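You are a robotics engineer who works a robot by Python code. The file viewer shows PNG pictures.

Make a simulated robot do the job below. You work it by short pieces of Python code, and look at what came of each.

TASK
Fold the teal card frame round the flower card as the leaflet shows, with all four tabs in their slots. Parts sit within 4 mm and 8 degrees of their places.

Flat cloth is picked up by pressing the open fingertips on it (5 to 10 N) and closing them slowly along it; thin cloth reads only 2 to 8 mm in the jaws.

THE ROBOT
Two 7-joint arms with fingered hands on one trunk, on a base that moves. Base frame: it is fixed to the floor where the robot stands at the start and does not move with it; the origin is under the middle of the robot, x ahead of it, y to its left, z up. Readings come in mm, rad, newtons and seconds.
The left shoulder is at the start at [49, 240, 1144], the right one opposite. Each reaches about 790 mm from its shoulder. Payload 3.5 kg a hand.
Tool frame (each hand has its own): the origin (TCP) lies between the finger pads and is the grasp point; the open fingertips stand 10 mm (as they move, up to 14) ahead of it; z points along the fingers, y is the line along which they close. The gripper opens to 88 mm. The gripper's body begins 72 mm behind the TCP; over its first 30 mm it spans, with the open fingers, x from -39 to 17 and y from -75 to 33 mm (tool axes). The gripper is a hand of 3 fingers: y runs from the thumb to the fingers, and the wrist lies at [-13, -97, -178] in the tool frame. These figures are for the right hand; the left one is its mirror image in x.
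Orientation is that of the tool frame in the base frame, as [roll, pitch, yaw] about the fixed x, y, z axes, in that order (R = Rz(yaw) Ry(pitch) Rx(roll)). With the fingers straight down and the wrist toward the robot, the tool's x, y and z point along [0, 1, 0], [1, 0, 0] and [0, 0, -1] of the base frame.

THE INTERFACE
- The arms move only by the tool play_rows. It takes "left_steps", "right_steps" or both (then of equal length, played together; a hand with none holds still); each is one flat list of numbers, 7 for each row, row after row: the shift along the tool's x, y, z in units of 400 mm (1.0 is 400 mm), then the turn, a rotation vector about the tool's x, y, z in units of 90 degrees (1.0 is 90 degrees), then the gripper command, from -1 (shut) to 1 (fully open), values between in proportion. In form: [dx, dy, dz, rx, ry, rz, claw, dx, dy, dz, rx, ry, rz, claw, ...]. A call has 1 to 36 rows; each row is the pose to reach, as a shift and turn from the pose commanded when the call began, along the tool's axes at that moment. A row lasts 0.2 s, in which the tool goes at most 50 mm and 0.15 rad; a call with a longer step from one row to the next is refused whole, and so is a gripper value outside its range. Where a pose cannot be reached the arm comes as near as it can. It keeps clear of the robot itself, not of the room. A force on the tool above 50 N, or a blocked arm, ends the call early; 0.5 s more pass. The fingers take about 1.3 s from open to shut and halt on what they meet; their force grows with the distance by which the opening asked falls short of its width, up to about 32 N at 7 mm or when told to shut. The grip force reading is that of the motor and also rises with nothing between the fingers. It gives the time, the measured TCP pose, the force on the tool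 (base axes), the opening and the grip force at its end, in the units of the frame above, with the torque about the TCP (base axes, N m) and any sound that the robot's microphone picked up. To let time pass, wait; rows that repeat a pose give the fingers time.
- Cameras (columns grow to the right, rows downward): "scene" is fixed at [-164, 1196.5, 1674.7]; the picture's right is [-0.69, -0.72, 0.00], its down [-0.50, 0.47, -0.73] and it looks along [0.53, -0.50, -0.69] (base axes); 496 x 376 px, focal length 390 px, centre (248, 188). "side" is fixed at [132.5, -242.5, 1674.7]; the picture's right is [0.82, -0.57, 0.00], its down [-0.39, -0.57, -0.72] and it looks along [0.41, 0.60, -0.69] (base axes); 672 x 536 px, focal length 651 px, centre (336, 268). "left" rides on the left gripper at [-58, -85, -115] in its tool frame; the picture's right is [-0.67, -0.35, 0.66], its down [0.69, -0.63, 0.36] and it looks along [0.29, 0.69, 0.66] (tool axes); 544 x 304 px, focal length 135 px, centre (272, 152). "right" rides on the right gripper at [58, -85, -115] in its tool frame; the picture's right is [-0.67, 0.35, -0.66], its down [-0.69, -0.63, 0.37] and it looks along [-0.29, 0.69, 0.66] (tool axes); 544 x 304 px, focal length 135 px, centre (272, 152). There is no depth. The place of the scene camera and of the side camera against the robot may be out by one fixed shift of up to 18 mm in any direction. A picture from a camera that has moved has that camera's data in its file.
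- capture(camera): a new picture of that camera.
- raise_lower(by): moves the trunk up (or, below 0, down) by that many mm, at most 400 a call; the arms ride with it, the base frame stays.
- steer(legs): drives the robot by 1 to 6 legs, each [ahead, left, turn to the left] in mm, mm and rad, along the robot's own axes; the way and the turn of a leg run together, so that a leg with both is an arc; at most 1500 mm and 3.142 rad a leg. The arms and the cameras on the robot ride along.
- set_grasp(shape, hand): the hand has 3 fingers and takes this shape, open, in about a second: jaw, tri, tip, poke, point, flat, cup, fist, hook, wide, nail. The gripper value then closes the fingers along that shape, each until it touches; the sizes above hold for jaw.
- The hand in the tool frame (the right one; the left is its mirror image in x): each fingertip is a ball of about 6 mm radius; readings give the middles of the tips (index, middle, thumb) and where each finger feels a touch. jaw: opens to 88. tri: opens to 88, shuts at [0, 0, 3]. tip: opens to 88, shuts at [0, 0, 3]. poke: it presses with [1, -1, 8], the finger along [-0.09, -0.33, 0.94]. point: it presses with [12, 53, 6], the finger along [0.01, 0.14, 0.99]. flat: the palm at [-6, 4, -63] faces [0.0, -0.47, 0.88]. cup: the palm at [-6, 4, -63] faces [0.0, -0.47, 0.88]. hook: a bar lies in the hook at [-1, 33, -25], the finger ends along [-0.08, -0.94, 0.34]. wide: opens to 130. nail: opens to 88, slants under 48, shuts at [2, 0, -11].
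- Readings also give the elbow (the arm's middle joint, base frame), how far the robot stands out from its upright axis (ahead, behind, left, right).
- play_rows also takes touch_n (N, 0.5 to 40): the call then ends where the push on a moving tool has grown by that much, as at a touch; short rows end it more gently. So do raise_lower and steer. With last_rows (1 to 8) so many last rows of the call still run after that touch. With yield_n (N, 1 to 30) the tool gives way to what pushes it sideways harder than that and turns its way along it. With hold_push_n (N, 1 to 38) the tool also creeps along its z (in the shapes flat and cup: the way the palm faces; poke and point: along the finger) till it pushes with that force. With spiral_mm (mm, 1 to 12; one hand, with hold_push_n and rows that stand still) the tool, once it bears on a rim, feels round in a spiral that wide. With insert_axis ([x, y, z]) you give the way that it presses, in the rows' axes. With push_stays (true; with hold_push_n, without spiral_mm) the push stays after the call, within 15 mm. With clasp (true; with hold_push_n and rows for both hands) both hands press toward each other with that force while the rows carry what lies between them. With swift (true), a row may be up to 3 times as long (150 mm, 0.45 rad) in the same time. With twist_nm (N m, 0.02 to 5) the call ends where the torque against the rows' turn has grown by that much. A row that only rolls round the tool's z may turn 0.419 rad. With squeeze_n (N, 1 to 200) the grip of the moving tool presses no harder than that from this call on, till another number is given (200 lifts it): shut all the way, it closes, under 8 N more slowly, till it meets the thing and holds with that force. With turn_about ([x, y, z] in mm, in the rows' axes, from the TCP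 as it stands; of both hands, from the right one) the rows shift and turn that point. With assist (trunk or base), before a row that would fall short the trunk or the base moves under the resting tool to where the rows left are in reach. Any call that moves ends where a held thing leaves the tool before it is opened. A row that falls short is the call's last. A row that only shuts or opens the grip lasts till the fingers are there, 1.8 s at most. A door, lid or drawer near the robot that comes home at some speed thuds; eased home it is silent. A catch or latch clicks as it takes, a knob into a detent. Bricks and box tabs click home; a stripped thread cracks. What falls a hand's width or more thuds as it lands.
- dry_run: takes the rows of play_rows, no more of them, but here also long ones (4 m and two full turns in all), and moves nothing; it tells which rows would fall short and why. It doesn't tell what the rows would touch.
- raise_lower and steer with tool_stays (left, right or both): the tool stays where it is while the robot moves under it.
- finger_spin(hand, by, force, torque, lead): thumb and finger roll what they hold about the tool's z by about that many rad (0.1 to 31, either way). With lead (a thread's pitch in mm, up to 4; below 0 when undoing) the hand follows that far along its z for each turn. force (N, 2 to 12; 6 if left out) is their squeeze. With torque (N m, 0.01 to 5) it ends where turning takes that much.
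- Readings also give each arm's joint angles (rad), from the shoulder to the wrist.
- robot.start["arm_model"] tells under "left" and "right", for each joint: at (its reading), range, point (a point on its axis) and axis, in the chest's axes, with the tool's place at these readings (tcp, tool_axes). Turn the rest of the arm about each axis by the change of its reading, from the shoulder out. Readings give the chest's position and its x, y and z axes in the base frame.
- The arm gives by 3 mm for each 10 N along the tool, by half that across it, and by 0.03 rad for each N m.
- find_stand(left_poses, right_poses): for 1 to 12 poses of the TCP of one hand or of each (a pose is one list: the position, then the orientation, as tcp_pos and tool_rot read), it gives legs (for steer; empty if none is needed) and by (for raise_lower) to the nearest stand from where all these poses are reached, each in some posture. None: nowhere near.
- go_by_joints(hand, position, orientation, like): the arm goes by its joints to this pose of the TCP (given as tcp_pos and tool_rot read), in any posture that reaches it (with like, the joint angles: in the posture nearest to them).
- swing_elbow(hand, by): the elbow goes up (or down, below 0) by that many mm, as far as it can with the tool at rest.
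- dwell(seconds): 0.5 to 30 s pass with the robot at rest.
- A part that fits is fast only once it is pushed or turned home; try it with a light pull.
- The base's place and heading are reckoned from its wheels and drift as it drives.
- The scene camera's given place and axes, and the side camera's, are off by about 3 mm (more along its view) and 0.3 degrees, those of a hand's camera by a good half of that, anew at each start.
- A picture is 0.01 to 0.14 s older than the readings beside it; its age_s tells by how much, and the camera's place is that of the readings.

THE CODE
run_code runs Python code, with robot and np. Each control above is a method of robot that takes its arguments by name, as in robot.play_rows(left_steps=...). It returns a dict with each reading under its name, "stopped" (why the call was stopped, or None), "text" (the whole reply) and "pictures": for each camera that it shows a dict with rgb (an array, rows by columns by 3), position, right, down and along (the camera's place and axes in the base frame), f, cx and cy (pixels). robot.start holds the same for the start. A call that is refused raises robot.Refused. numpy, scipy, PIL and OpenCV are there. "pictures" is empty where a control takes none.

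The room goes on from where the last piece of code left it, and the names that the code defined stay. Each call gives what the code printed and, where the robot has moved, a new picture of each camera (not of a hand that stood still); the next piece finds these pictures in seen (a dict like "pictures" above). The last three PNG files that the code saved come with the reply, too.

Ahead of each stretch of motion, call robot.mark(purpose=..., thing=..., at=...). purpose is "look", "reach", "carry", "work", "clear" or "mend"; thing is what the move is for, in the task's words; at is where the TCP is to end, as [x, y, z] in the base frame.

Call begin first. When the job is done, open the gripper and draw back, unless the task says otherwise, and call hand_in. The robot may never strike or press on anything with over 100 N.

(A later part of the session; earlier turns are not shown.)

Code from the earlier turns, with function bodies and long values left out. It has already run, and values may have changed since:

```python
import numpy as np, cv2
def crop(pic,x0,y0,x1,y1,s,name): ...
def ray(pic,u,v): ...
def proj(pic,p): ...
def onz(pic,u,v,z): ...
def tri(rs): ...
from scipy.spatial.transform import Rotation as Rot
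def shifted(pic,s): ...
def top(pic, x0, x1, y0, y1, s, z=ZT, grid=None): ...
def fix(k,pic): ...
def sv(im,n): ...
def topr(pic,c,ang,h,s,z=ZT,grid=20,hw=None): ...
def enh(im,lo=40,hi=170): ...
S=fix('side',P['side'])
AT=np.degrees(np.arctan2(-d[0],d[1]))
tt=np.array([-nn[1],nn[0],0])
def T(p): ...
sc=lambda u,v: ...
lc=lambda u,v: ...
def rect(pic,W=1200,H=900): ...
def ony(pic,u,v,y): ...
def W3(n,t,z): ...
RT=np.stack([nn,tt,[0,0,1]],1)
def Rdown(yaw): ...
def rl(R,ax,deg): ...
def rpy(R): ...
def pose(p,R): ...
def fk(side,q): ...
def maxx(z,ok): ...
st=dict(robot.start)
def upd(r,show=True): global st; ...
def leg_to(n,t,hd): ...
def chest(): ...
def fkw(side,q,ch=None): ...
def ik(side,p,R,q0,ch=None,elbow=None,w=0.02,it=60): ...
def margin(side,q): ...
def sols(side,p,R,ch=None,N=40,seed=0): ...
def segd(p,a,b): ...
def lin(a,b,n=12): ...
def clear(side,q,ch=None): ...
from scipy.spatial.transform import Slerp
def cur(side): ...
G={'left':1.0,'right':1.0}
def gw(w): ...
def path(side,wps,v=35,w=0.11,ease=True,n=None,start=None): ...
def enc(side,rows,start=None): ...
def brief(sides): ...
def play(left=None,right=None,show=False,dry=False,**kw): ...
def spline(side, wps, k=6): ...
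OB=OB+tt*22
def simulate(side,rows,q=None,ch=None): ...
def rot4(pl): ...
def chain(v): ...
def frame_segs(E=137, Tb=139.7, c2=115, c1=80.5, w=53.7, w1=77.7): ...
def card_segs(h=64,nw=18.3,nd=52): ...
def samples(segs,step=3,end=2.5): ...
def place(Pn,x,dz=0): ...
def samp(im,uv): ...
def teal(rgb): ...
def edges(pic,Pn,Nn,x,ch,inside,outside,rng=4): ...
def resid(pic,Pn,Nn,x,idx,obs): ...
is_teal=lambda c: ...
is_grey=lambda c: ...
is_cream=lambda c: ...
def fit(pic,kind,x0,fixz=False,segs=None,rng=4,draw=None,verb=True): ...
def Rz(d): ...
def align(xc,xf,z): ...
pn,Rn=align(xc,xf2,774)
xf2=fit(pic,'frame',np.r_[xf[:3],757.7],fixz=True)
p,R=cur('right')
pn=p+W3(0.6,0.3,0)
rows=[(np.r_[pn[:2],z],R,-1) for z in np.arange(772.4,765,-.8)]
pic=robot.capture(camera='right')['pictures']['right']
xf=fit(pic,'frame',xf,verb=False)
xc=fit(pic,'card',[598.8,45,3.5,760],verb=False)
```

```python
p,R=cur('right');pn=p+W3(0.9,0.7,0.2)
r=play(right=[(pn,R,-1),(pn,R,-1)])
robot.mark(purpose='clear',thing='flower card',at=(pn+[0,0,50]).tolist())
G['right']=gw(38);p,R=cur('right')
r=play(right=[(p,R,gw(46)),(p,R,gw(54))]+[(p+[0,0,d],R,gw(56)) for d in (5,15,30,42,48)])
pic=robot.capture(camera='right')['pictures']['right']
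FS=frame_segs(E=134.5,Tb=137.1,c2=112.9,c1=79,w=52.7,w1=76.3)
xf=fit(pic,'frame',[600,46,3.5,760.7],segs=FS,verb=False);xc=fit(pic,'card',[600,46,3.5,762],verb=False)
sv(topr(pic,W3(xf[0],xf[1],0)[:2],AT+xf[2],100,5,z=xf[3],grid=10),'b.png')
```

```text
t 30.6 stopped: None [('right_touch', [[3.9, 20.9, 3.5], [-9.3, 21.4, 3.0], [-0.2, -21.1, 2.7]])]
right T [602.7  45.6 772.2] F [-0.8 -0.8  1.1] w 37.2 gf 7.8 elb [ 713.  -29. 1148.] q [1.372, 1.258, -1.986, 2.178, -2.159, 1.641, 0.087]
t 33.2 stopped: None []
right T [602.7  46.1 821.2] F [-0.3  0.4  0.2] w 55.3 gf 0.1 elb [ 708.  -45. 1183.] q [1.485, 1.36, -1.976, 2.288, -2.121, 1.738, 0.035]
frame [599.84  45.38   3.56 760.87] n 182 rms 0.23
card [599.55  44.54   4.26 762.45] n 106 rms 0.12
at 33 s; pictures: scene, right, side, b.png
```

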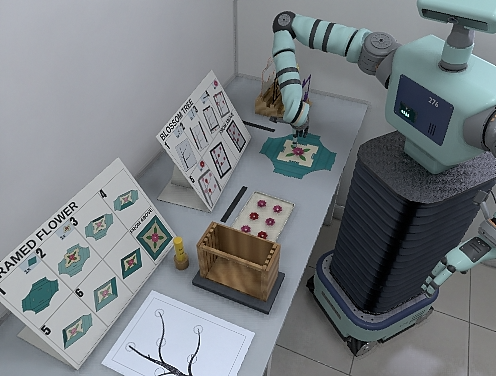

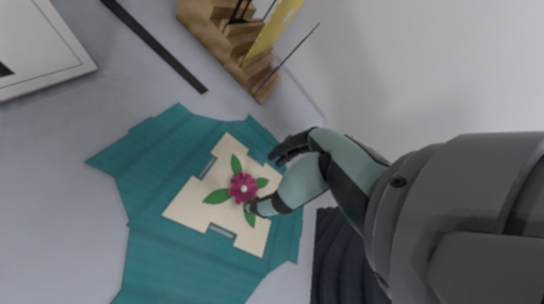

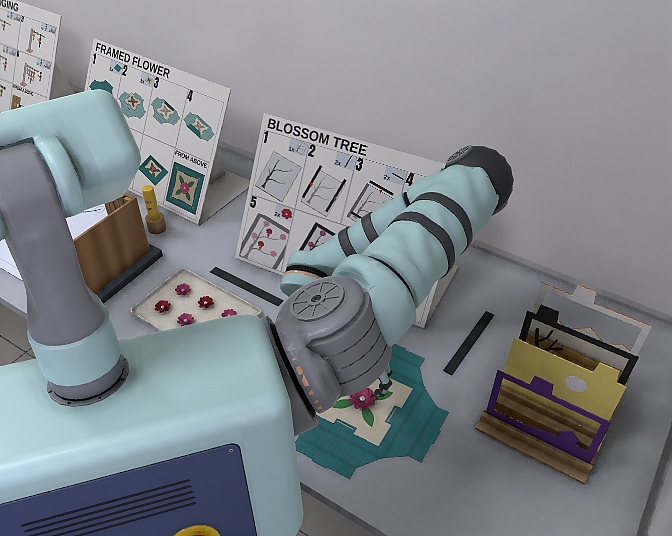

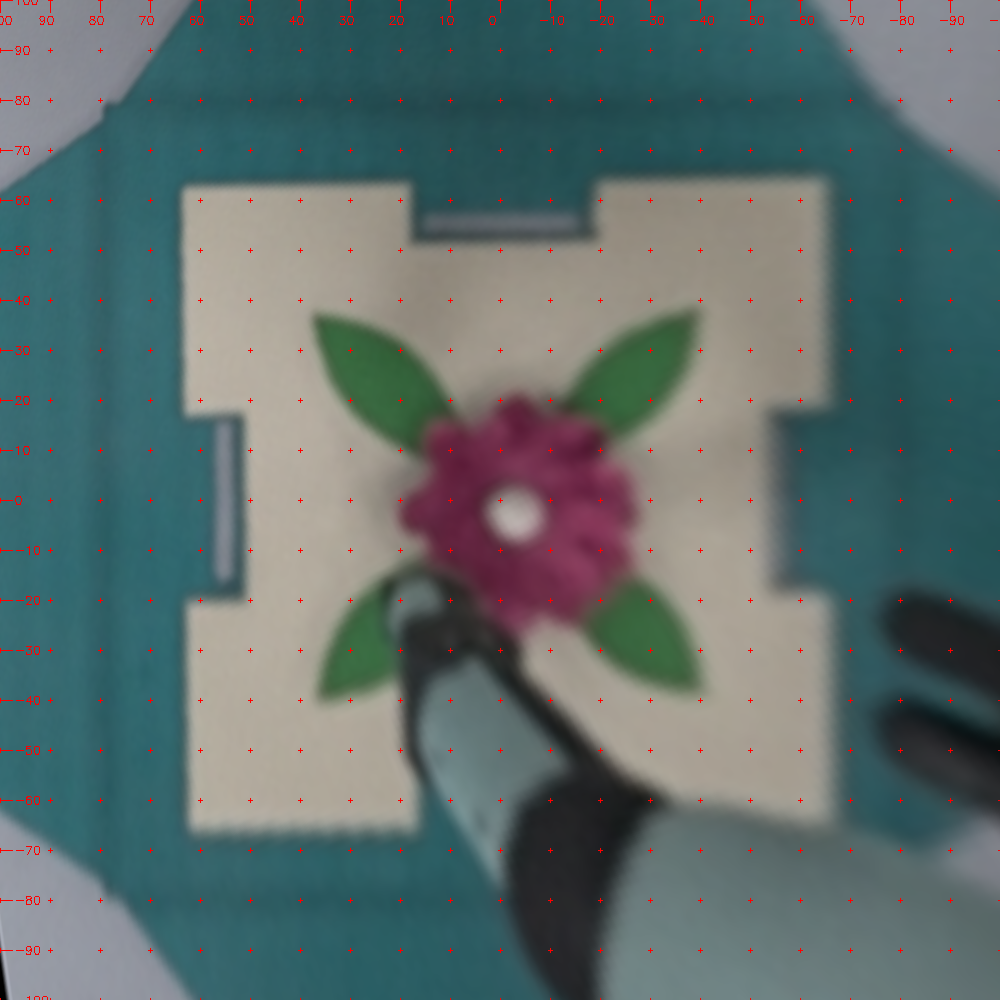

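```python
robot.mark(purpose='reach',thing='far flap of the teal frame',at=W3(725,53,775).tolist())
r=upd(robot.set_grasp(shape='nail',hand='right'));G['right']=1.0
pic=robot.capture(camera='right')['pictures']['right'];crop(pic,200,100,380,260,6,'a.png')
for g in (1,0.5,0.1,0,-0.2,-0.4,-0.6,-0.8,-1):
    print(g,robot.dry_run(right_steps=[0,0,0,0,0,0,g])['text'].split('\n')[-1])
```

```text
clock: 34.1
left_tcp_pos: [-134.0, 619.9, 1030.3]
left_tool_rot: [-3.14, 0.002, 2.871]
left_contact_force: [0.7, -0.5, 0.0]
left_ft_torque: [0.04, -0.01, 0.0]
left_gripper_width: 87.5
left_grasp_force: 0.0
left_shape: jaw
left_fingertips: [[-4.5, 49.3, 2.2], [8.9, 50.3, 2.6], [0.0, -50.4, 0.6]]
left_joint angles: [-0.152, 1.504, 0.56, 2.218, 1.782, -1.524, 1.044]
left_elbow: [-364.0, 324.6, 1136.2]
right_tcp_pos: [536.8, 277.5, 821.0]
right_tool_rot: [3.14, -0.003, 0.351]
right_contact_force: [-0.5, -0.4, 0.2]
right_ft_torque: [0.01, 0.0, -0.01]
right_gripper_width: 77.7
right_grasp_force: 0.0
right_shape: nail
right_fingertips: [[1.4, 46.6, 3.9], [-7.4, -3.2, -36.4], [1.0, -49.6, 0.5]]
right_joint angles: [1.485, 1.36, -1.976, 2.29, -2.122, 1.738, 0.035]
right_elbow: [669.7, 235.1, 1182.9]
trunk travel left (down, up): [-225.0, 229.0]
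robot x, y, heading: [144.3, 125.9, 1.303]
stands out: [466.0, 263.0, 608.0, 556.0]
chest position: [146.3, 140.0, 1147.4]
chest axes: [[0.2642, 0.954, -0.1418], [-0.9638, 0.2668, -0.0004], [0.0374, 0.1368, 0.9899]]
1 right fingertips at the last pose, as now bent (base frame): [[554.0, 235.0, 818.0], [529.0, 278.0, 860.0], [520.0, 325.0, 820.0]]
0.5 right fingertips at the last pose, as now bent (base frame): [[554.0, 235.0, 818.0], [529.0, 278.0, 860.0], [520.0, 325.0, 820.0]]
0.1 right fingertips at the last pose, as now bent (base frame): [[554.0, 235.0, 818.0], [529.0, 278.0, 860.0], [520.0, 325.0, 820.0]]
0 right fingertips at the last pose, as now bent (base frame): [[554.0, 235.0, 818.0], [529.0, 278.0, 860.0], [520.0, 325.0, 820.0]]
-0.2 right fingertips at the last pose, as now bent (base frame): [[554.0, 235.0, 818.0], [529.0, 278.0, 860.0], [520.0, 325.0, 820.0]]
-0.4 right fingertips at the last pose, as now bent (base frame): [[554.0, 235.0, 818.0], [529.0, 278.0, 860.0], [520.0, 325.0, 820.0]]
-0.6 right fingertips at the last pose, as now bent (base frame): [[554.0, 235.0, 818.0], [529.0, 278.0, 860.0], [520.0, 325.0, 820.0]]
-0.8 right fingertips at the last pose, as now bent (base frame): [[554.0, 235.0, 818.0], [529.0, 278.0, 860.0], [520.0, 325.0, 820.0]]
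-1 right fingertips at the last pose, as now bent (base frame): [[554.0, 235.0, 818.0], [529.0, 278.0, 860.0], [520.0, 325.0, 820.0]]
at 35 s; pictures: scene, right, side, a.png
```

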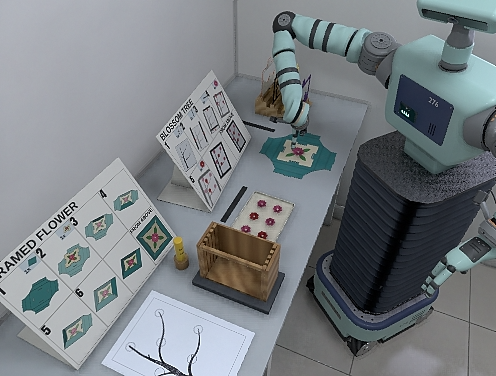

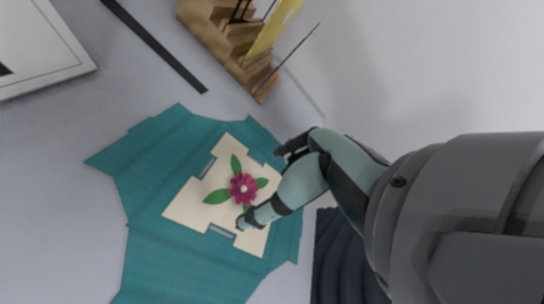

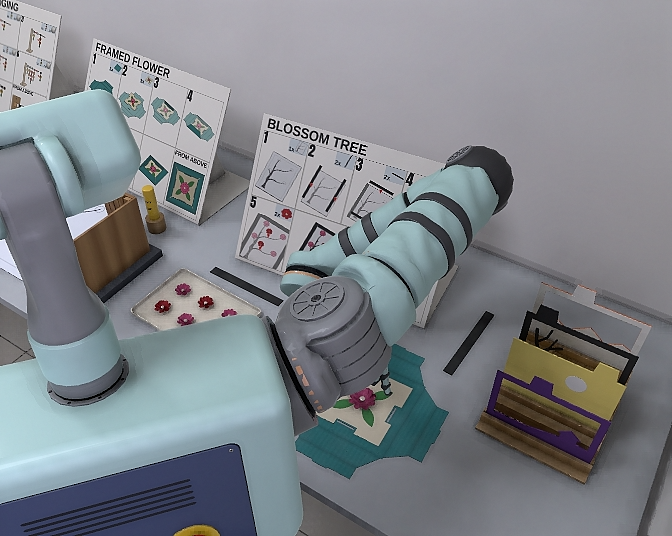

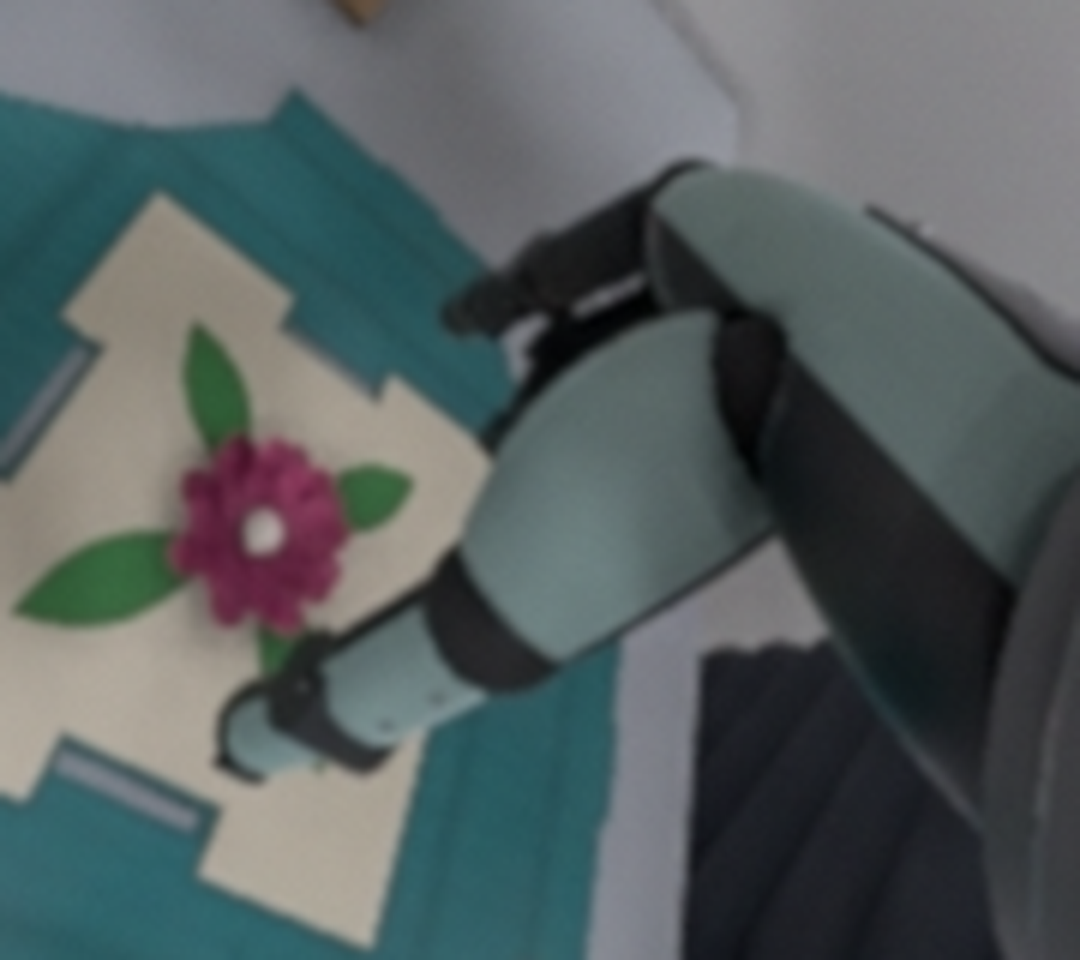

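```python
def chest_at(n,t,hd,by=0):
    Q=Rz(AT+hd);pit=np.radians(8.15-by*0.06)
    return W3(n,t,1148+by)+Q@np.array([16.4-by*0.42,0,0]),Q@Rot.from_euler('y',pit).as_matrix()
FC=np.array([599.8,45.4]);FA=3.56
def FW(k,r,l,z):
    a=np.radians(FA+90*k);return W3(FC[0]+r*np.cos(a)-l*np.sin(a),FC[1]+r*np.sin(a)+l*np.cos(a),z)
cases=[('right',FW(0,120,-25,765),Rdown(FA)),('right',FW(0,60,-25,770),rl(Rdown(FA),'x',25)),('right',FW(2,120,25,765),Rdown(FA)),('right',FW(2,60,25,770),rl(Rdown(FA),'x',-25)),
('right',FW(3,120,0,765),Rdown(FA+90)),('right',FW(3,60,0,770),rl(Rdown(FA+90),'x',-25)),('right',FW(3,90,0,770),rl(Rdown(FA+70),'x',25)),
('left',FW(1,120,0,765),Rdown(FA-90)),('left',FW(1,60,0,770),rl(Rdown(FA-90),'x',-25)),('left',FW(1,90,0,770),rl(Rdown(FA-70),'x',25))]
print(T(rl(Rdown(0),'x',25)[:,2]*100))
for stand in [(160,100,0,0),(160,110,0,-60)]:
    ch=chest_at(*stand);print(stand)
    for s,p,R in cases:
        q0=[1.2,1.3,-1.6,1.5,-1.9,1.2,-1.3] if s=='right' else [0.6,1.2,0.8,1.5,1.7,-1.2,1.0]
        q,e=ik(s,p,R,q0,ch);print(s,T(p).round(),round(e,1),q,T(fkw(s,q,ch)[2][3]).round(),clear(s,q,ch))
```

```text
[-42.26  -0.   -90.63]
(160, 100, 0, 0)
right [721.  28. 765.] 0.0 [ 1.53  0.59 -1.88  1.5  -2.73  1.   -1.66] [ 529. -199. 1116.] [193, 105, 92, 195]
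right [661.  24. 770.] 0.0 [ 1.52  0.61 -1.75  1.45 -2.14  1.12 -2.21] [ 528. -205. 1117.] [195, 112, 107, 205]
right [482.  13. 765.] 42.0 [ 2.23 -0.28 -2.54  2.27 -2.83  1.19  0.05] [ 448.   76. 1213.] [389, 305, 238, 352]
right [541.  17. 770.] 70.2 [ 2.12 -0.37 -2.54  2.13 -2.83  1.64 -0.07] [ 442.   87. 1176.] [373, 317, 235, 357]
right [607. -74. 765.] 0.0 [ 0.97  1.02 -1.21  1.62 -1.55  0.98  1.75] [ 427. -348. 1050.] [235, 11, 11, 104]
right [604. -14. 770.] 0.0 [ 0.87  0.92 -1.17  1.47 -0.97  0.93  1.23] [ 419. -333. 1013.] [223, 2, 7, 105]
right [605. -44. 770.] 82.2 [ 1.77  0.72 -2.19  1.7  -1.57  0.56 -2.97] [ 525. -221. 1191.] [258, 80, 68, 156]
left [592. 165. 765.] 0.0 [ 0.46  0.15 -0.23  1.69  1.44 -1.96 -0.35] [341. 363. 867.] [420, 231, 180, 285]
left [596. 105. 770.] 0.0 [ 0.39 -0.09  0.01  1.55  1.55 -1.85 -0.72] [315. 301. 859.] [443, 199, 174, 269]
left [594. 135. 770.] 0.0 [ 0.82  0.34 -0.79  1.6   1.38 -1.92  0.49] [436. 384. 933.] [352, 238, 175, 294]
(160, 110, 0, -60)
right [721.  28. 765.] 0.0 [ 1.7   0.76 -1.84  1.77 -2.72  1.14 -1.7 ] [ 549. -220. 1098.] [166, 97, 92, 195]
right [661.  24. 770.] 0.0 [ 1.67  0.78 -1.71  1.71 -2.16  1.25 -2.17] [ 547. -227. 1097.] [166, 104, 107, 205]
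right [482.  13. 765.] 51.7 [ 2.5  -0.23 -2.54  2.48 -2.83  1.24  0.12] [ 450.   92. 1205.] [377, 280, 200, 317]
right [541.  17. 770.] 40.8 [ 2.4  -0.37 -2.54  2.37 -2.83  1.68  0.04] [ 441.  114. 1160.] [368, 292, 199, 323]
right [607. -74. 765.] 0.0 [ 1.1   1.22 -1.22  1.86 -1.51  0.97  1.86] [ 438. -366. 1036.] [224, 11, 11, 104]
right [604. -14. 770.] 0.0 [ 0.99  1.14 -1.2   1.75 -0.88  0.82  1.35] [ 435. -359. 1002.] [211, 2, 7, 105]
right [605. -44. 770.] 67.8 [ 2.02  0.86 -2.26  1.92 -1.57  0.57 -2.97] [ 532. -229. 1189.] [253, 80, 68, 154]
left [592. 165. 765.] 0.0 [ 0.59  0.35 -0.37  1.91  1.61 -1.95 -0.04] [390. 421. 825.] [363, 231, 180, 285]
left [596. 105. 770.] 0.0 [ 0.44  0.04 -0.14  1.81  1.62 -1.8  -0.45] [339. 345. 794.] [410, 199, 174, 269]
left [594. 135. 770.] 0.0 [ 1.05  0.48 -0.91  1.8   1.61 -1.97  0.76] [498. 415. 917.] [290, 238, 175, 294]
at 35 s; pictures: none, as the robot has not moved
```

```python
lg=leg_to(158,118,1.5);print(lg)
robot.mark(purpose='reach',thing='teal frame',at=FW(3,95,0,772).tolist())
r=upd(robot.steer(legs=[lg],tool_stays='right'))
```

```text
[4.8402516747135635, 65.08529144432292, -0.8755588826726588]
clock: 42.5
left_tcp_pos: [307.5, 696.8, 1029.5]
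left_tool_rot: [-3.139, 0.002, 1.98]
left_contact_force: [-0.4, -0.3, 0.2]
left_ft_torque: [-0.01, 0.01, 0.01]
left_gripper_width: 87.5
left_grasp_force: 0.2
left_shape: jaw
left_fingertips: [[-4.5, 49.3, 2.2], [8.9, 50.3, 2.6], [0.0, -50.4, 0.6]]
left_joint angles: [-0.154, 1.504, 0.562, 2.22, 1.784, -1.525, 1.047]
left_elbow: [-64.2, 689.4, 1136.3]
right_tcp_pos: [538.9, 272.0, 818.8]
right_tool_rot: [3.137, 0.001, 0.34]
right_contact_force: [-0.4, -0.1, 0.0]
right_ft_torque: [-0.02, -0.02, -0.01]
right_gripper_width: 79.2
right_grasp_force: 0.0
right_shape: nail
right_fingertips: [[1.0, 48.2, 1.6], [-7.1, -3.4, -38.8], [1.0, -49.6, 0.5]]
right_joint angles: [1.784, 0.363, -1.941, 1.506, -2.072, 1.901, -0.667]
right_elbow: [525.8, 128.3, 1169.4]
trunk travel left (down, up): [-225.0, 230.0]
robot x, y, heading: [96.9, 171.4, 0.407]
stands out: [530.0, 255.0, 610.0, 297.0]
chest position: [112.0, 176.8, 1148.5]
chest axes: [[0.9071, 0.396, -0.1424], [-0.4004, 0.9164, -0.002], [0.1297, 0.0588, 0.9898]]
at 43 s; pictures: scene, right, left, side
```

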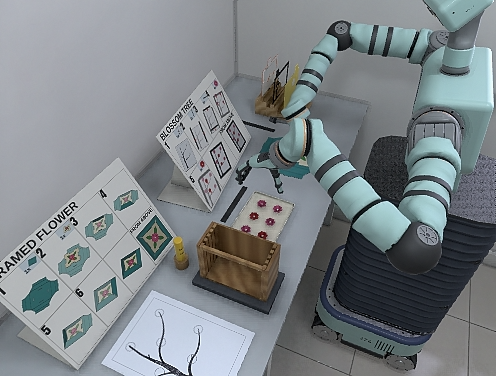

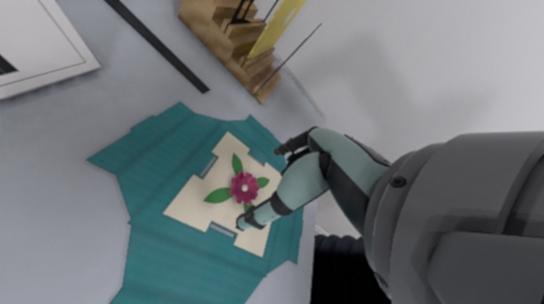

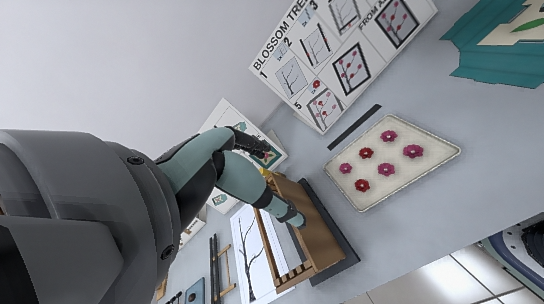

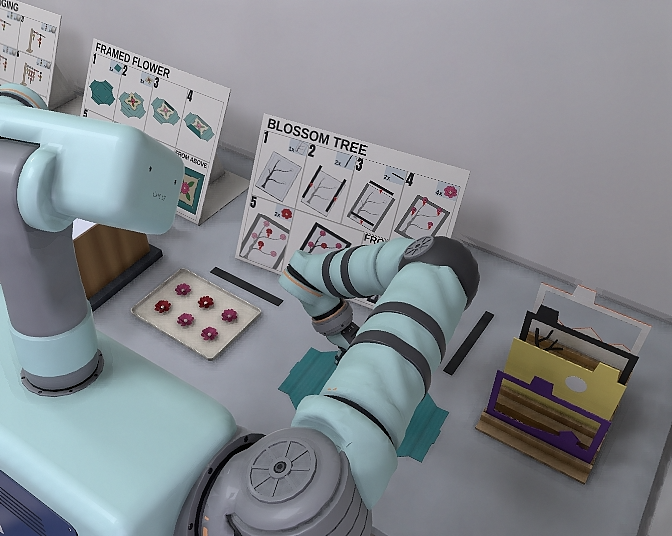

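```python
pic=seen['right']
xf=fit(pic,'frame',[602,41,3,760.7],segs=FS,verb=False);xc=fit(pic,'card',np.r_[xf[:3],762],verb=False)
FC=xf[:2].copy();FA=xf[2]
OB=OB-tt*7
def TF(p):
    q=T(np.asarray(p,float));a=np.radians(FA);d=q[:2]-FC;return np.array([d[0]*np.cos(a)+d[1]*np.sin(a),-d[0]*np.sin(a)+d[1]*np.cos(a),q[2]])
Rh=rl(Rdown(55),'x',-19);tipP=np.array([1,-1,8.])
ph=FW(3,92,-28,761)-Rh@tipP
camS=np.array(S['position'])
def occl(side,q,tg):
    p,R,J,A=fkw(side,q);ln=lin(camS,tg,60)
    return round(min(segd(ln,J[1],J[3]).min()-62,segd(ln,J[3],J[5]).min()-50,segd(ln,J[5],p).min()-35))
print(T(Rh@np.array([-.09,-.33,.94])))
for q in sorted(sols('right',ph,Rh,N=60),key=lambda q:q[2]):
    if q[5]>0: print(q,round(margin('right',q),2),T(fkw('right',q)[2][3]).round(),clear('right',q),[occl('right',q,FW(k,r_,0,765)) for k,r_ in((0,120),(0,0),(2,100))])
```

```text
frame [598.4   38.67   2.67 761.34] n 186 rms 0.35
card [598.16  37.67   3.4  762.99] n 103 rms 0.11
[ 0.07 -0.06 -1.  ]
[ 1.15  1.25 -1.83  1.98  1.93  0.3  -0.87] 0.53 [ 407. -362. 1113.] [286, 129, 85, 200] [82, 39, 0]
[ 0.89  1.27 -1.49  1.98  2.45  0.14 -1.41] 0.41 [ 375. -376. 1082.] [299, 129, 85, 200] [95, 49, 7]
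[ 0.73  1.25 -1.28  1.98 -2.83  0.11 -2.46] 0.03 [ 355. -380. 1060.] [308, 129, 85, 200] [100, 54, 11]
[ 0.73  1.25 -1.28  1.98 -2.83  0.11 -2.46] 0.03 [ 355. -380. 1060.] [308, 129, 85, 200] [100, 54, 11]
[ 0.71  1.25 -1.26  1.98 -2.75  0.12 -2.55] 0.12 [ 353. -381. 1058.] [309, 129, 85, 200] [100, 54, 11]
[ 0.63  1.23 -1.16  1.98 -2.38  0.16 -2.97] 0.03 [ 343. -381. 1047.] [314, 129, 85, 200] [100, 54, 13]
[ 0.63  1.23 -1.16  1.98 -2.38  0.16 -2.97] 0.03 [ 343. -381. 1047.] [314, 129, 85, 200] [100, 54, 13]
[ 0.63  1.23 -1.16  1.98 -2.38  0.16 -2.97] 0.03 [ 343. -381. 1047.] [314, 129, 85, 200] [100, 54, 13]
[ 0.63  1.23 -1.16  1.98 -2.38  0.16 -2.97] 0.03 [ 343. -381. 1047.] [314, 129, 85, 200] [100, 54, 13]
[ 0.52  1.19 -1.    1.97 -2.14  0.24  2.97] 0.03 [ 327. -380. 1028.] [322, 129, 85, 200] [100, 54, 15]
[ 0.52  1.19 -1.    1.97 -2.14  0.24  2.97] 0.03 [ 327. -380. 1028.] [322, 129, 85, 200] [100, 54, 15]
[ 0.26  1.   -0.62  1.96 -2.05  0.54  2.55] 0.45 [ 282. -362.  971.] [346, 129, 85, 200] [100, 54, 20]
[ 0.11  0.72 -0.31  1.95 -2.19  0.9   2.25] 0.56 [ 242. -314.  911.] [377, 129, 85, 200] [100, 54, 22]
[ 0.06  0.49 -0.13  1.95 -2.34  1.17  2.04] 0.52 [ 224. -262.  876.] [395, 129, 85, 200] [100, 54, 23]
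[ 0.06  0.44 -0.09  1.95 -2.38  1.23  1.99] 0.48 [ 221. -249.  869.] [397, 129, 85, 200] [100, 54, 23]
[ 0.1  -0.04  0.28  1.95 -2.83  1.78  1.48] 0.03 [ 228. -116.  842.] [391, 129, 85, 200] [100, 54, 23]
[ 0.1  -0.04  0.28  1.95 -2.83  1.78  1.48] 0.03 [ 228. -116.  842.] [391, 129, 85, 200] [100, 54, 23]
[ 0.1  -0.04  0.28  1.95 -2.83  1.78  1.48] 0.03 [ 228. -116.  842.] [391, 129, 85, 200] [100, 54, 23]
[ 0.1  -0.04  0.28  1.95 -2.83  1.78  1.48] 0.03 [ 228. -116.  842.] [391, 129, 85, 200] [100, 54, 23]
[ 1.63 -0.37  2.5   1.96  1.83  2.36 -0.32] 0.03 [ 469.   50. 1067.] [276, 129, 85, 200] [-2, -24, -37]
[ 1.63 -0.37  2.5   1.96  1.83  2.36 -0.32] 0.03 [ 469.   50. 1067.] [276, 129, 85, 200] [-2, -24, -37]
at 43 s; pictures: none, as the robot has not moved
```

```python
for yaw,lean in ((25,10),(35,10),(40,0),(45,10)):
    Rh=rl(Rdown(yaw),'x',-lean);ph=FW(3,92,-20,761)-Rh@tipP
    rows=path('right',spline('right',[(FW(3,40,-10,835),Rdown(-50),None),(ph+[0,0,45],Rh,None),(ph+[0,0,15],Rh,None)]),v=25,w=.13)
    sm=simulate('right',rows);q=sm[-1][0];J=fkw('right',q)[2]
    print(yaw,lean,len(rows),'maxerr',round(max(e for _,e in sm),1),q,T(J[3]).round(),T(J[5]).round(),'min elbow t',round(min(T(fkw('right',a)[2][3])[1] for a,_ in sm)),[occl('right',q,FW(k,r_,0,765)) for k,r_ in((0,120),(0,0),(2,100))])
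    ss=sols('right',ph,Rh,N=25);print('   elbow t range',min(T(fkw('right',a)[2][3])[1] for a in ss).round())
    print('  ',robot.dry_run(right_steps=enc('right',rows))['text'].split('\n')[0])
```

```text
25 10 19 maxerr 235.0 [ 2.29 -0.37 -2.54  2.39 -2.83  1.36  0.56] [ 422.  119. 1211.] [333.  14. 959.] min elbow t -145 [60, 17, -21]
   elbow t range -322.0
   right hand would fall short: row 12, 13, 14, 15, 16, 17, 18, 19 (row 12: joint 3, 5 at its end (1 is at the shoulder); short by 3.0 mm and 0.052 rad; another posture of the arm reaches the last pose; with assist the robot looks for a place from which the rows are in reach)
35 10 20 maxerr 186.9 [ 0.31  0.95 -0.64  2.12 -2.83  0.93 -2.96] [ 295. -351.  961.] [ 487. -138.  942.] min elbow t -365 [77, 45, 19]
   elbow t range -351.0
   right hand would fall short: row 12, 13, 14, 15, 16, 17, 18, 19, 20 (row 12: joint 3, 5 at its end (1 is at the shoulder); short by 3.0 mm and 0.07 rad; another posture of the arm reaches the last pose; with assist the robot looks for a place from which the rows are in reach)
40 0 21 maxerr 70.6 [ 1.05  1.2  -1.47  2.09 -2.76  0.73 -2.44] [ 409. -357. 1094.] [ 518. -126.  962.] min elbow t -359 [49, 41, 2]
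   elbow t range -358.0
   right hand would fall short: row 13, 14, 15, 16, 17, 18, 19, 20, 21 (row 13: joint 3, 5 at its end (1 is at the shoulder); short by 3.0 mm and 0.052 rad; another posture of the arm reaches the last pose; with assist the robot looks for a place from which the rows are in reach)
45 10 22 maxerr 169.6 [ 0.61  1.18 -1.01  2.08 -2.68  0.61 -2.78] [ 345. -375. 1035.] [ 503. -153.  942.] min elbow t -378 [84, 49, 13]
   elbow t range -372.0
   right hand would fall short: row 13, 14, 15, 16, 17, 18, 19, 20, 21, 22 (row 13: joint 3, 5 at its end (1 is at the shoulder); short by 6.0 mm and 0.122 rad; another posture of the arm reaches the last pose; with assist the robot looks for a place from which the rows are in reach)
at 46 s; pictures: scene, side
```

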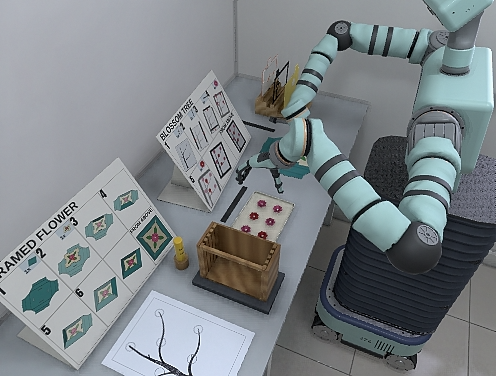

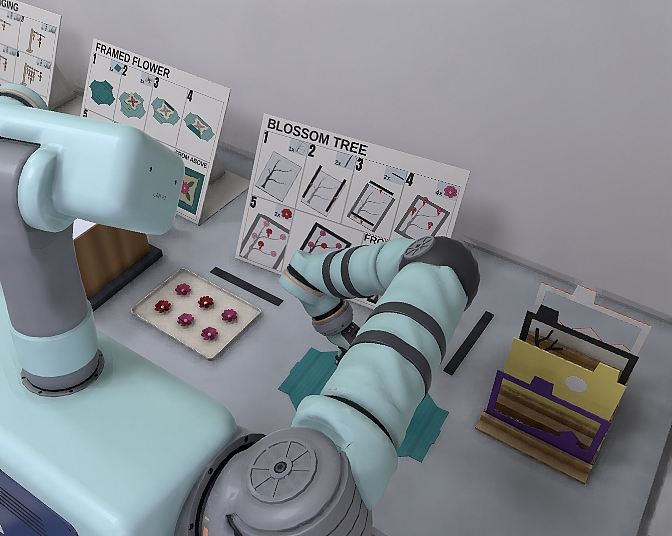

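```python
res=[]
for yaw in (-10,10,25,40):
  for lean in (0,15,30):
    for ly in (-15,0,15):
        Rh=rl(rl(Rdown(yaw),'x',-lean),'y',ly);ph=FW(3,92,0,761)-Rh@tipP
        for el in (W3(440,-270,1130),W3(380,-330,1060)):
            q,e=ik('right',ph,Rh,[1.1,1.0,-1.5,2.0,-2.3,0.9,-1.9],elbow=el,it=40)
            J=fkw('right',q)[2]
            if e<1 and margin('right',q)>0.3: print(yaw,lean,ly,q,round(margin('right',q),2),T(J[3]).round(),T(J[5]).round(),[occl('right',q,FW(k,r_,0,765)) for k,r_ in((0,120),(0,0),(2,100))])
```

```text
25 0 15 [ 0.87  1.16 -1.26  1.94 -2.55  0.61 -2.35] 0.31 [ 390. -360. 1060.] [ 542. -149.  937.] [76, 49, 7]
40 0 15 [ 1.39  1.14 -1.92  1.83 -2.17  0.14 -2.4 ] 0.6 [ 451. -328. 1140.] [ 569. -162.  937.] [62, 24, -9]
40 30 15 [ 0.56  1.16 -1.11  1.79 -2.54 -0.19 -2.45] 0.33 [ 335. -374. 1022.] [ 511. -210.  865.] [85, 58, 14]
at 46 s; pictures: none, as the robot has not moved
```

```python
def family(side,p,R,N=40,ch=None):
    ss=sols(side,p,R,ch,N=N);out={}
    for q in ss:
        key=(q[5]>0,round(q[2]*2.5)/2.5)
        if key not in out or margin(side,q)>margin(side,out[key]):out[key]=q
    return [out[k] for k in sorted(out)]
for yaw,lean,ly in ((-15,10,15),(10,10,0),(30,10,0)):
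    Rh=rl(rl(Rdown(yaw),'x',-lean),'y',ly);ph=FW(3,92,0,761)-Rh@tipP;print(yaw,lean,ly)
    for q in family('right',ph,Rh,N=70):
        J=fkw('right',q)[2]
        print('  ',q,round(margin('right',q),2),T(J[3]).round(),[occl('right',q,FW(k,r_,0,765)) for k,r_ in((0,120),(0,0),(2,100))])
```

```text
-15 10 15
   [ 1.76  0.65 -2.54  2.11  0.47 -1.45 -2.8 ] 0.03 [ 528. -186. 1177.] [-9, -25, -37]
   [ 1.23  1.01 -1.86  2.13  0.4  -1.46  2.81] 0.19 [ 456. -311. 1088.] [70, 16, -6]
   [ 0.54  0.94 -1.04  2.13  0.35 -1.43  2.16] 0.39 [ 347. -336.  972.] [70, 16, 14]
   [ 0.07  0.36 -0.37  2.1   0.26 -1.34  1.28] 0.41 [ 221. -217.  857.] [70, 16, 23]
   [-0.03 -0.34  0.07  2.09  0.22 -1.22  0.4 ] 0.06 [191. -23. 859.] [70, 16, 2]
   [ 1.27  1.   -1.91  2.13  2.7   1.46 -1.13] 0.16 [ 462. -306. 1095.] [66, 16, -7]
   [ 0.88  1.04 -1.45  2.13  2.68  1.45 -1.48] 0.18 [ 405. -336. 1032.] [70, 16, 7]
   [ 0.16  0.57 -0.53  2.11  2.65  1.37 -2.36] 0.21 [ 253. -270.  882.] [70, 16, 21]
   [-0.03 -0.37  0.09  2.09  2.69  1.22  2.84] 0.03 [192. -16. 862.] [70, 16, 1]
10 10 0
   [ 1.56  0.92 -2.22  2.11  0.31 -1.25  2.61] 0.34 [ 495. -270. 1150.] [36, 6, -20]
   [ 1.47  0.98 -2.11  2.11  0.32 -1.25  2.49] 0.4 [ 482. -288. 1134.] [48, 15, -15]
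   [ 1.04  1.08 -1.58  2.12  0.36 -1.25  2.06] 0.39 [ 425. -335. 1065.] [59, 17, 2]
   [ 0.63  1.   -1.09  2.12  0.41 -1.26  1.68] 0.4 [ 364. -343.  994.] [59, 17, 13]
   [ 0.33  0.78 -0.7   2.1   0.44 -1.29  1.28] 0.41 [ 301. -313.  925.] [59, 17, 18]
   [ 0.14  0.47 -0.4   2.09  0.45 -1.33  0.86] 0.42 [ 247. -245.  869.] [59, 17, 22]
   [ 0.04  0.09 -0.15  2.08  0.43 -1.36  0.42] 0.43 [ 212. -144.  842.] [59, 17, 23]
   [ 0.07  0.24 -0.24  2.09  2.82  1.35  2.97] 0.03 [ 222. -185.  848.] [59, 17, 23]
   [ 0.03 -0.28  0.08  2.08  2.76  1.37  2.37] 0.1 [207. -42. 853.] [59, 17, 9]
30 10 0
   [ 1.55  1.03 -2.23  2.05 -0.09 -0.83  2.37] 0.33 [ 477. -297. 1159.] [45, 12, -17]
   [ 1.36  1.12 -1.99  2.06  0.02 -0.78  2.09] 0.45 [ 452. -326. 1131.] [64, 25, -9]
   [ 0.88  1.16 -1.38  2.06  0.32 -0.77  1.48] 0.45 [ 390. -359. 1059.] [73, 49, 7]
   [ 0.36  0.91 -0.69  2.05  0.67 -0.93  0.8 ] 0.47 [ 308. -341.  955.] [73, 54, 18]
   [ 0.09  0.1  -0.01  2.03  0.85 -1.44 -0.01] 0.48 [ 226. -152.  843.] [73, 54, 23]
   [ 0.17 -0.37  0.35  2.04  0.78 -1.67 -0.4 ] 0.03 [242. -20. 861.] [73, 45, 21]
   [ 1.24  1.15 -1.84  2.06  2.83  0.77 -1.61] 0.03 [ 436. -338. 1113.] [73, 32, -4]
at 46 s; pictures: none, as the robot has not moved
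```

```python
def simulate(side,rows,q=None,ch=None):
    q=np.array(st[side+'_joint angles'] if q is None else q);out=[]
    for p,R,g in rows:
        q,e=ik(side,p,R,q,ch);out.append((q,e))
    return out
for yaw,lean,ly in ((10,0,25),(20,0,25),(20,0,35),(30,-10,20),(0,0,35),(10,10,35)):
    Rh=rl(rl(Rdown(yaw),'x',-lean),'y',ly);ph=FW(3,92,0,761)-Rh@tipP
    rows=path('right',spline('right',[(FW(3,50,0,830),rl(Rdown(-50),'y',ly*.5),None),(ph+[0,0,45],Rh,None),(ph+[0,0,15],Rh,None)]),v=25,w=.13)
    sm=simulate('right',rows);q=sm[-1][0];J=fkw('right',q)[2]
    print(yaw,lean,ly,len(rows),'maxerr',round(max(e for _,e in sm),1),q,T(J[3]).round(),T(J[5]).round(),clear('right',q),[occl('right',q,FW(k,r_,0,765)) for k,r_ in((0,120),(0,0),(2,100))])
    ss=sols('right',ph,Rh,N=15);print('   elbow t range',min(T(fkw('right',a)[2][3])[1] for a in ss).round(),'finger',T(Rh@np.array([-.09,-.33,.94])))
    print('  ',robot.dry_run(right_steps=enc('right',rows))['text'].split('\n')[0])
```

```text
10 0 25 17 maxerr 117.3 [ 0.75  1.2  -1.15  2.   -2.71  0.61 -1.96] [ 367. -371. 1053.] [ 524. -159.  939.] [292, 108, 51, 157] [76, 54, 10]
   elbow t range -366.0 finger [-0.38  0.25 -0.89]
   right hand would fall short: row 10, 11, 12, 13, 14, 15, 16, 17 (row 10: joint 3, 5 at its end (1 is at the shoulder); short by 5.0 mm and 0.07 rad; another posture of the arm reaches the last pose; with assist the robot looks for a place from which the rows are in reach)
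20 0 25 19 maxerr 90.7 [ 0.96  1.23 -1.39  1.93 -2.42  0.38 -2.14] [ 393. -366. 1086.] [ 544. -172.  939.] [284, 88, 42, 148] [75, 46, 5]
   elbow t range -359.0 finger [-0.42  0.18 -0.89]
   right hand would fall short: row 11, 12, 13, 14, 15, 16, 17, 18, 19 (row 11: joint 3, 5 at its end (1 is at the shoulder); short by 7.0 mm and 0.14 rad; another posture of the arm reaches the last pose; with assist the robot looks for a place from which the rows are in reach)
20 0 35 19 maxerr 133.0 [ 1.26  1.22 -1.85  1.83 -1.67 -0.08 -2.43] [ 425. -350. 1127.] [ 553. -197.  920.] [278, 76, 34, 133] [73, 33, -4]
   elbow t range -362.0 finger [-0.47  0.32 -0.82]
   right hand would fall short: row 10, 11, 12, 13, 14, 15, 16, 17, 18, 19 (row 10: joint 3, 5 at its end (1 is at the shoulder); short by 6.0 mm and 0.122 rad; another posture of the arm reaches the last pose; with assist the robot looks for a place from which the rows are in reach)
30 -10 20 20 maxerr 17.8 [ 1.73  1.   -2.32  1.82 -2.5   0.03 -1.53] [ 487. -278. 1199.] [ 585. -152.  960.] [285, 60, 33, 134] [27, 0, -25]
   elbow t range -347.0 finger [-0.54 -0.04 -0.84]
   right hand would fall short: row 12, 13, 14, 15, 16 (row 12: joint 5 at its end (1 is at the shoulder); short by 4.0 mm and 0.105 rad; another posture of the arm reaches the last pose; with assist the robot looks for a place from which the rows are in reach)
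0 0 35 17 maxerr 171.6 [ 0.52  1.15 -0.94  2.   -2.8   0.56 -1.79] [ 330. -375. 1020.] [ 507. -171.  920.] [314, 122, 55, 154] [77, 56, 15]
   elbow t range -364.0 finger [-0.33  0.47 -0.82]
   right hand would fall short: row 10, 11, 12, 13, 14, 15, 16, 17 (row 10: joint 3, 5 at its end (1 is at the shoulder); short by 7.0 mm and 0.105 rad; another posture of the arm reaches the last pose; with assist the robot looks for a place from which the rows are in reach)
10 10 35 18 maxerr 336.8 [ 2.13 -0.37 -2.54  2.37 -2.83  1.72  1.51] [ 437.  109. 1178.] [311.  12. 939.] [392, 347, 257, 313] [58, 14, -29]
   elbow t range -376.0 finger [-0.26  0.43 -0.87]
   right hand would fall short: row 10, 11, 12, 13, 14, 15, 16, 17, 18 (row 10: joint 3, 5 at its end (1 is at the shoulder); short by 8.0 mm and 0.157 rad; another posture of the arm reaches the last pose; with assist the robot looks for a place from which the rows are in reach)
at 50 s; pictures: scene, side
```

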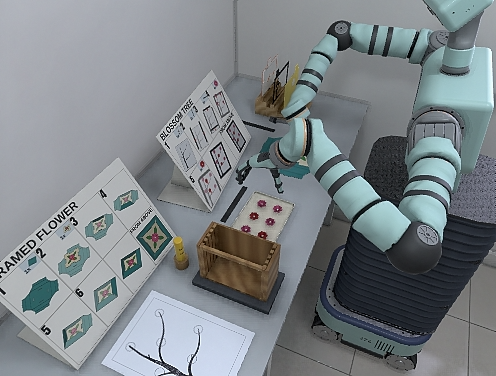

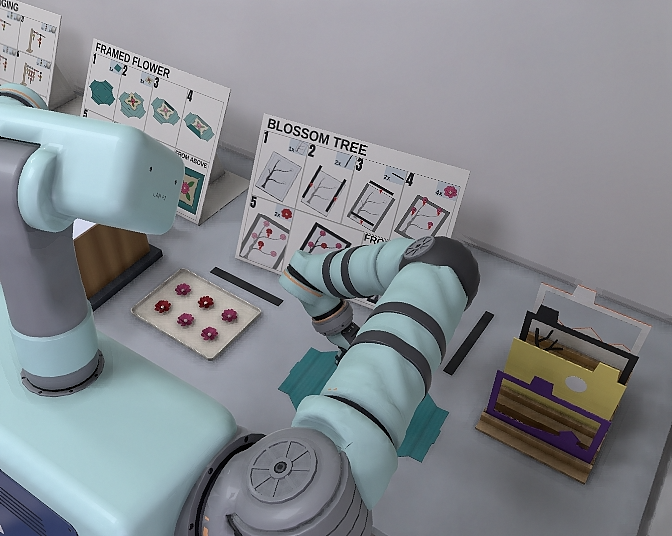

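```python
Rh=rl(Rdown(45),'x',-12);ph=FW(3,92,0,761)-Rh@tipP
for dz in (0,50,90):
    qh,e=ik('right',ph+[0,0,dz],Rh,[1.5,1.05,-2.15,2.05,0,-.8,2.3],elbow=W3(460,-300,1160+dz*.5));print(dz,e,qh,T(fkw('right',qh)[2][3]),T(fkw('right',qh)[2][5]))
qh,e=ik('right',ph+[0,0,70],Rh,[1.5,1.05,-2.15,2.05,0,-.8,2.3],elbow=W3(460,-300,1190))
q0=np.array(st['right_joint angles'])
for u in np.linspace(0,1,11):
    q=q0*(1-u)+qh*u;p,R,J,A=fkw('right',q);print(round(u,1),T(p).round(),T(J[3]).round(),clear('right',q))
```

```text
0 4.043363301239373e-13 [ 1.54  1.08 -2.25  1.97 -0.54 -0.55  2.43] [ 468.29 -308.39 1161.46] [ 518.75 -156.55  922.86]
50 1.9397620787230753e-13 [ 1.7   1.16 -2.3   2.09 -0.44 -0.51  2.35] [ 457.53 -315.99 1203.86] [ 518.75 -156.55  972.86]
90 2.1117616774752243e-13 [ 1.84  1.23 -2.34  2.17 -0.34 -0.45  2.27] [ 444.   -321.28 1236.03] [ 518.74 -156.55 1012.86]
0.0 [601.  38. 823.] [ 536.  -89. 1171.] [251, 232, 176, 198]
0.1 [598.  28. 809.] [ 537. -114. 1177.] [248, 212, 161, 192]
0.2 [591.  22. 799.] [ 535. -139. 1182.] [249, 191, 153, 165]
0.3 [583.  18. 793.] [ 532. -164. 1188.] [253, 169, 149, 123]
0.4 [576.  15. 791.] [ 526. -189. 1193.] [259, 148, 140, 91]
0.5 [571.  13. 793.] [ 519. -213. 1198.] [267, 128, 127, 85]
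0.6 [570.   9. 799.] [ 509. -237. 1203.] [276, 115, 116, 105]
0.7 [573.   2. 807.] [ 497. -260. 1207.] [286, 109, 108, 135]
0.8 [581. -10. 817.] [ 483. -281. 1211.] [297, 113, 102, 162]
0.9 [591. -28. 828.] [ 467. -302. 1215.] [309, 119, 89, 179]
1.0 [603. -54. 839.] [ 450. -321. 1218.] [324, 131, 67, 185]
at 50 s; pictures: none, as the robot has not moved
```

```python
robot.mark(purpose='reach',thing='teal frame (to hold it down)',at=ph.tolist())
r=upd(robot.set_grasp(shape='poke',hand='right'),False);print(r['right_fingertips'],r['right_gripper_width'])
qh,e=ik('right',ph+[0,0,115],Rh,[1.5,1.05,-2.15,2.05,0,-.8,2.3],elbow=W3(455,-300,1225));print(qh,T(fkw('right',qh)[2][3]))
q0=np.array(st['right_joint angles']);print([round((lambda p,R,J,A:(p+R@tipP)[2])(*fkw('right',q0*(1-u)+qh*u))) for u in np.linspace(0,1,11)])
r=upd(robot.go_by_joints(hand='right',position=(ph+[0,0,115]).tolist(),orientation=rpy(Rh),like=qh.tolist()),False);print(r['stopped']);brief(['right'])
r=upd(robot.set_grasp(shape='nail',hand='left'),False);print(r['left_fingertips'],r['stands out']);G['left']=1.0
```

```text
[[1.2, 6.3, 4.2], [-7.9, -3.0, -35.4], [8.9, 1.5, -33.0]] 0.0
[ 1.94  1.26 -2.38  2.21 -0.29 -0.41  2.24] [ 434.74 -322.43 1256.85]
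[815, 808, 803, 803, 806, 812, 822, 834, 847, 862, 876]
None
right T [602.5 -55.9 883.5] F [ 0.2  0.5 -0.2] w 0.0 gf 0.1 elb [ 424. -331. 1247.] q [1.922, 1.309, -2.328, 2.234, -0.171, -0.394, 2.089]
[[0.0, 48.0, 1.8], [8.3, -2.9, -34.6], [0.0, -50.4, 0.6]] [478.0, 255.0, 608.0, 529.0]
at 55 s; pictures: scene, right, side
```

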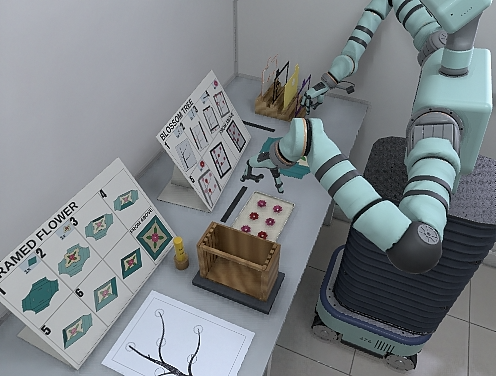

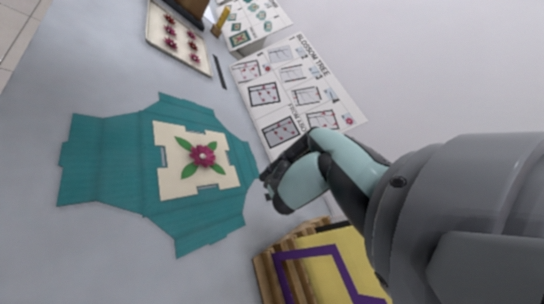

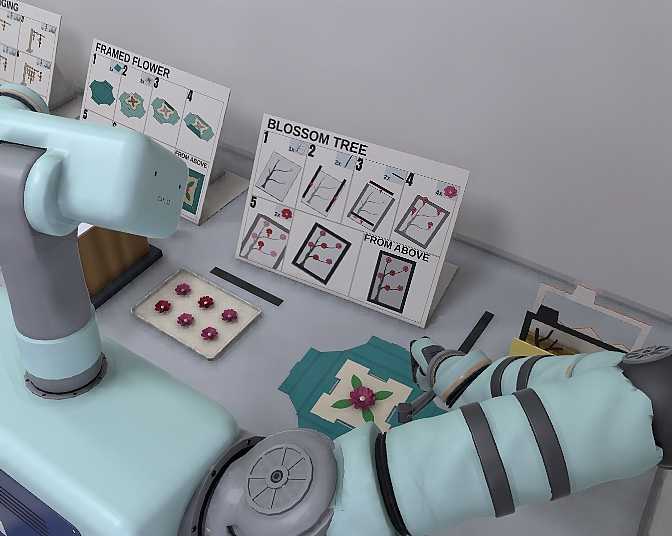

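```python
CMD={'left':cur('left'),'right':(ph+[0,0,115],Rh)}
G['right']=1.0
def path(side,wps,v=35,w=0.11,ease=True,n=None,start=None,dg=0.3):
    p0,R0=start or CMD[side]; P_=[p0]+[np.array(a[0],float) for a in wps]; Rs=[R0]+[a[1] for a in wps]; gs=[G[side]]
    for a in wps: gs.append(gs[-1] if a[2] is None else a[2])
    d=[max(np.linalg.norm(P_[i+1]-P_[i])/v,Rot.from_matrix(Rs[i].T@Rs[i+1]).magnitude()/w,abs(gs[i+1]-gs[i])/dg,1e-3) for i in range(len(wps))]
    s=np.r_[0,np.cumsum(d)];N=n or max(1,int(np.ceil(s[-1]))+(2 if ease and s[-1]>2 else 0))
    sp=np.ones(N)
    if ease and N>4: sp[0]=sp[-1]=.35;sp[1]=sp[-2]=.7
    u=np.minimum(np.cumsum(sp)/sp.sum()*s[-1],s[-1]);sl=Slerp(s,Rot.from_matrix(np.array(Rs)));P_=np.array(P_)
    return [(np.array([np.interp(x,s,P_[:,k]) for k in range(3)]),sl(x).as_matrix(),float(np.interp(x,s,gs))) for x in u]
def brief(sides):
    for s in sides:
        p,R=cur(s);print(s,'TF',TF(p).round(1),'dev',(RT.T@(p-CMD[s][0])).round(1),'F',(RT.T@np.array(st[s+'_contact_force'])).round(1),'w',st[s+'_gripper_width'],'gf',st[s+'_grasp_force'],'elb',T(np.array(st[s+'_elbow'])).round(),'q',st[s+'_joint angles'])
        ft=np.array(st[s+'_fingertips']);print('   tips',ft[[0,2]].tolist(),'-> idx',TF(p+R@ft[0]).round(1),'th',TF(p+R@ft[2]).round(1))
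def play(left=None,right=None,show=False,dry=False,**kw):
    a={}
    if left and right:
        m=max(len(left),len(right));left=left+[left[-1]]*(m-len(left));right=right+[right[-1]]*(m-len(right))
    if left:a['left_steps']=enc('left',left,CMD['left'])
    if right:a['right_steps']=enc('right',right,CMD['right'])
    if dry:
        r=robot.dry_run(**a);print(r['text'].split('\n')[0]);return r
    r=upd(robot.play_rows(**a,**kw),show)
    for s,x in(('left',left),('right',right)):
        if not x: continue
        G[s]=x[-1][2]
        if r['stopped'] or 'short' in r['text']: CMD[s]=cur(s)
        elif 'hold_push_n' in kw:
            p,R=x[-1][:2];ax=R[:,2] if 'insert_axis' not in kw else CMD[s][1]@np.array(kw['insert_axis']);CMD[s]=(p+ax*((cur(s)[0]-p)@ax+0.3*kw['hold_push_n']),R)
        else: CMD[s]=x[-1][:2]
    if not show:
        known=('stopped','text','clock','pictures','trunk travel left (down, up)','robot x, y, heading','stands out','chest position','chest axes')
        suf=('tcp_pos','tool_rot','contact_force','ft_torque','gripper_width','grasp_force','shape','fingertips','joint angles','elbow')
        print('t',r['clock'],'stopped:',r['stopped'],{k:v for k,v in r.items() if k not in known and not k.endswith(suf)})
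        extra=[l for l in r['text'].split('\n') if l.split(':')[0] not in r]
        if extra:print('  text:',extra)
        brief([s for s,x in(('left',left),('right',right)) if x])
        for s in('left','right'):
            if s+'_touch' in r:
                p,R=cur(s);print('  ',s,'touch at',[TF(p+R@np.array(c)).round(1).tolist() if isinstance(c,list) else '-' for c in r[s+'_touch']])
    return r
xf=fit(seen['right'],'frame',np.r_[FC,FA,761],segs=FS,verb=False)
RL0=Rdown(FA)
rowsL=path('left',spline('left',[(FW(0,60,260,930),RL0,gw(50)),(FW(0,115,40,850),RL0,gw(32)),(FW(0,120,25,800),RL0,None)]),v=35)
rowsR=path('right',[(ph+[0,0,10],Rh,None)],n=len(rowsL))
robot.mark(purpose='reach',thing='far flap of the teal frame',at=FW(0,120,25,766).tolist())
r=play(left=rowsL,right=rowsR,dry=True)
if 'short' not in r['text']: r=play(left=rowsL,right=rowsR)
```

```text
frame [598.08  34.46   2.73 759.92] n 208 rms 0.25
every row is in reach
t 60.1 stopped: None {"left joints allow a turn about the tool's z of": [1.92, -0.873], "right joints allow a turn about the tool's z of": [2.094, -2.618]}
left TF [120.3  25.  800.6] dev [0.3 0.  0.6] F [-0.  -0.1  0.3] w 32.6 gf 0.0 elb [ 485.  333. 1001.] q [1.166, 0.194, -1.096, 1.26, 0.848, -1.623, 1.787]
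   tips [[-1.1, 22.3, -11.0], [-1.0, -22.4, -12.0]] -> idx [142.6  24.  811.6] th [ 97.9  24.  812.6]
right TF [  1.6 -94.3 778.9] dev [ 1.5 -1.1 -0.1] F [ 0.4  0.4 -0.3] w 0.0 gf 0.0 elb [ 451. -327. 1156.] q [1.48, 1.152, -2.126, 2.012, -0.417, -0.489, 2.215]
   tips [[2.5, -0.6, 3.1], [4.9, -2.3, -34.0]] -> idx [ -0.  -92.4 775.8] th [ -8.5 -97.1 811.7]
at 60 s; pictures: scene, right, left, side
```

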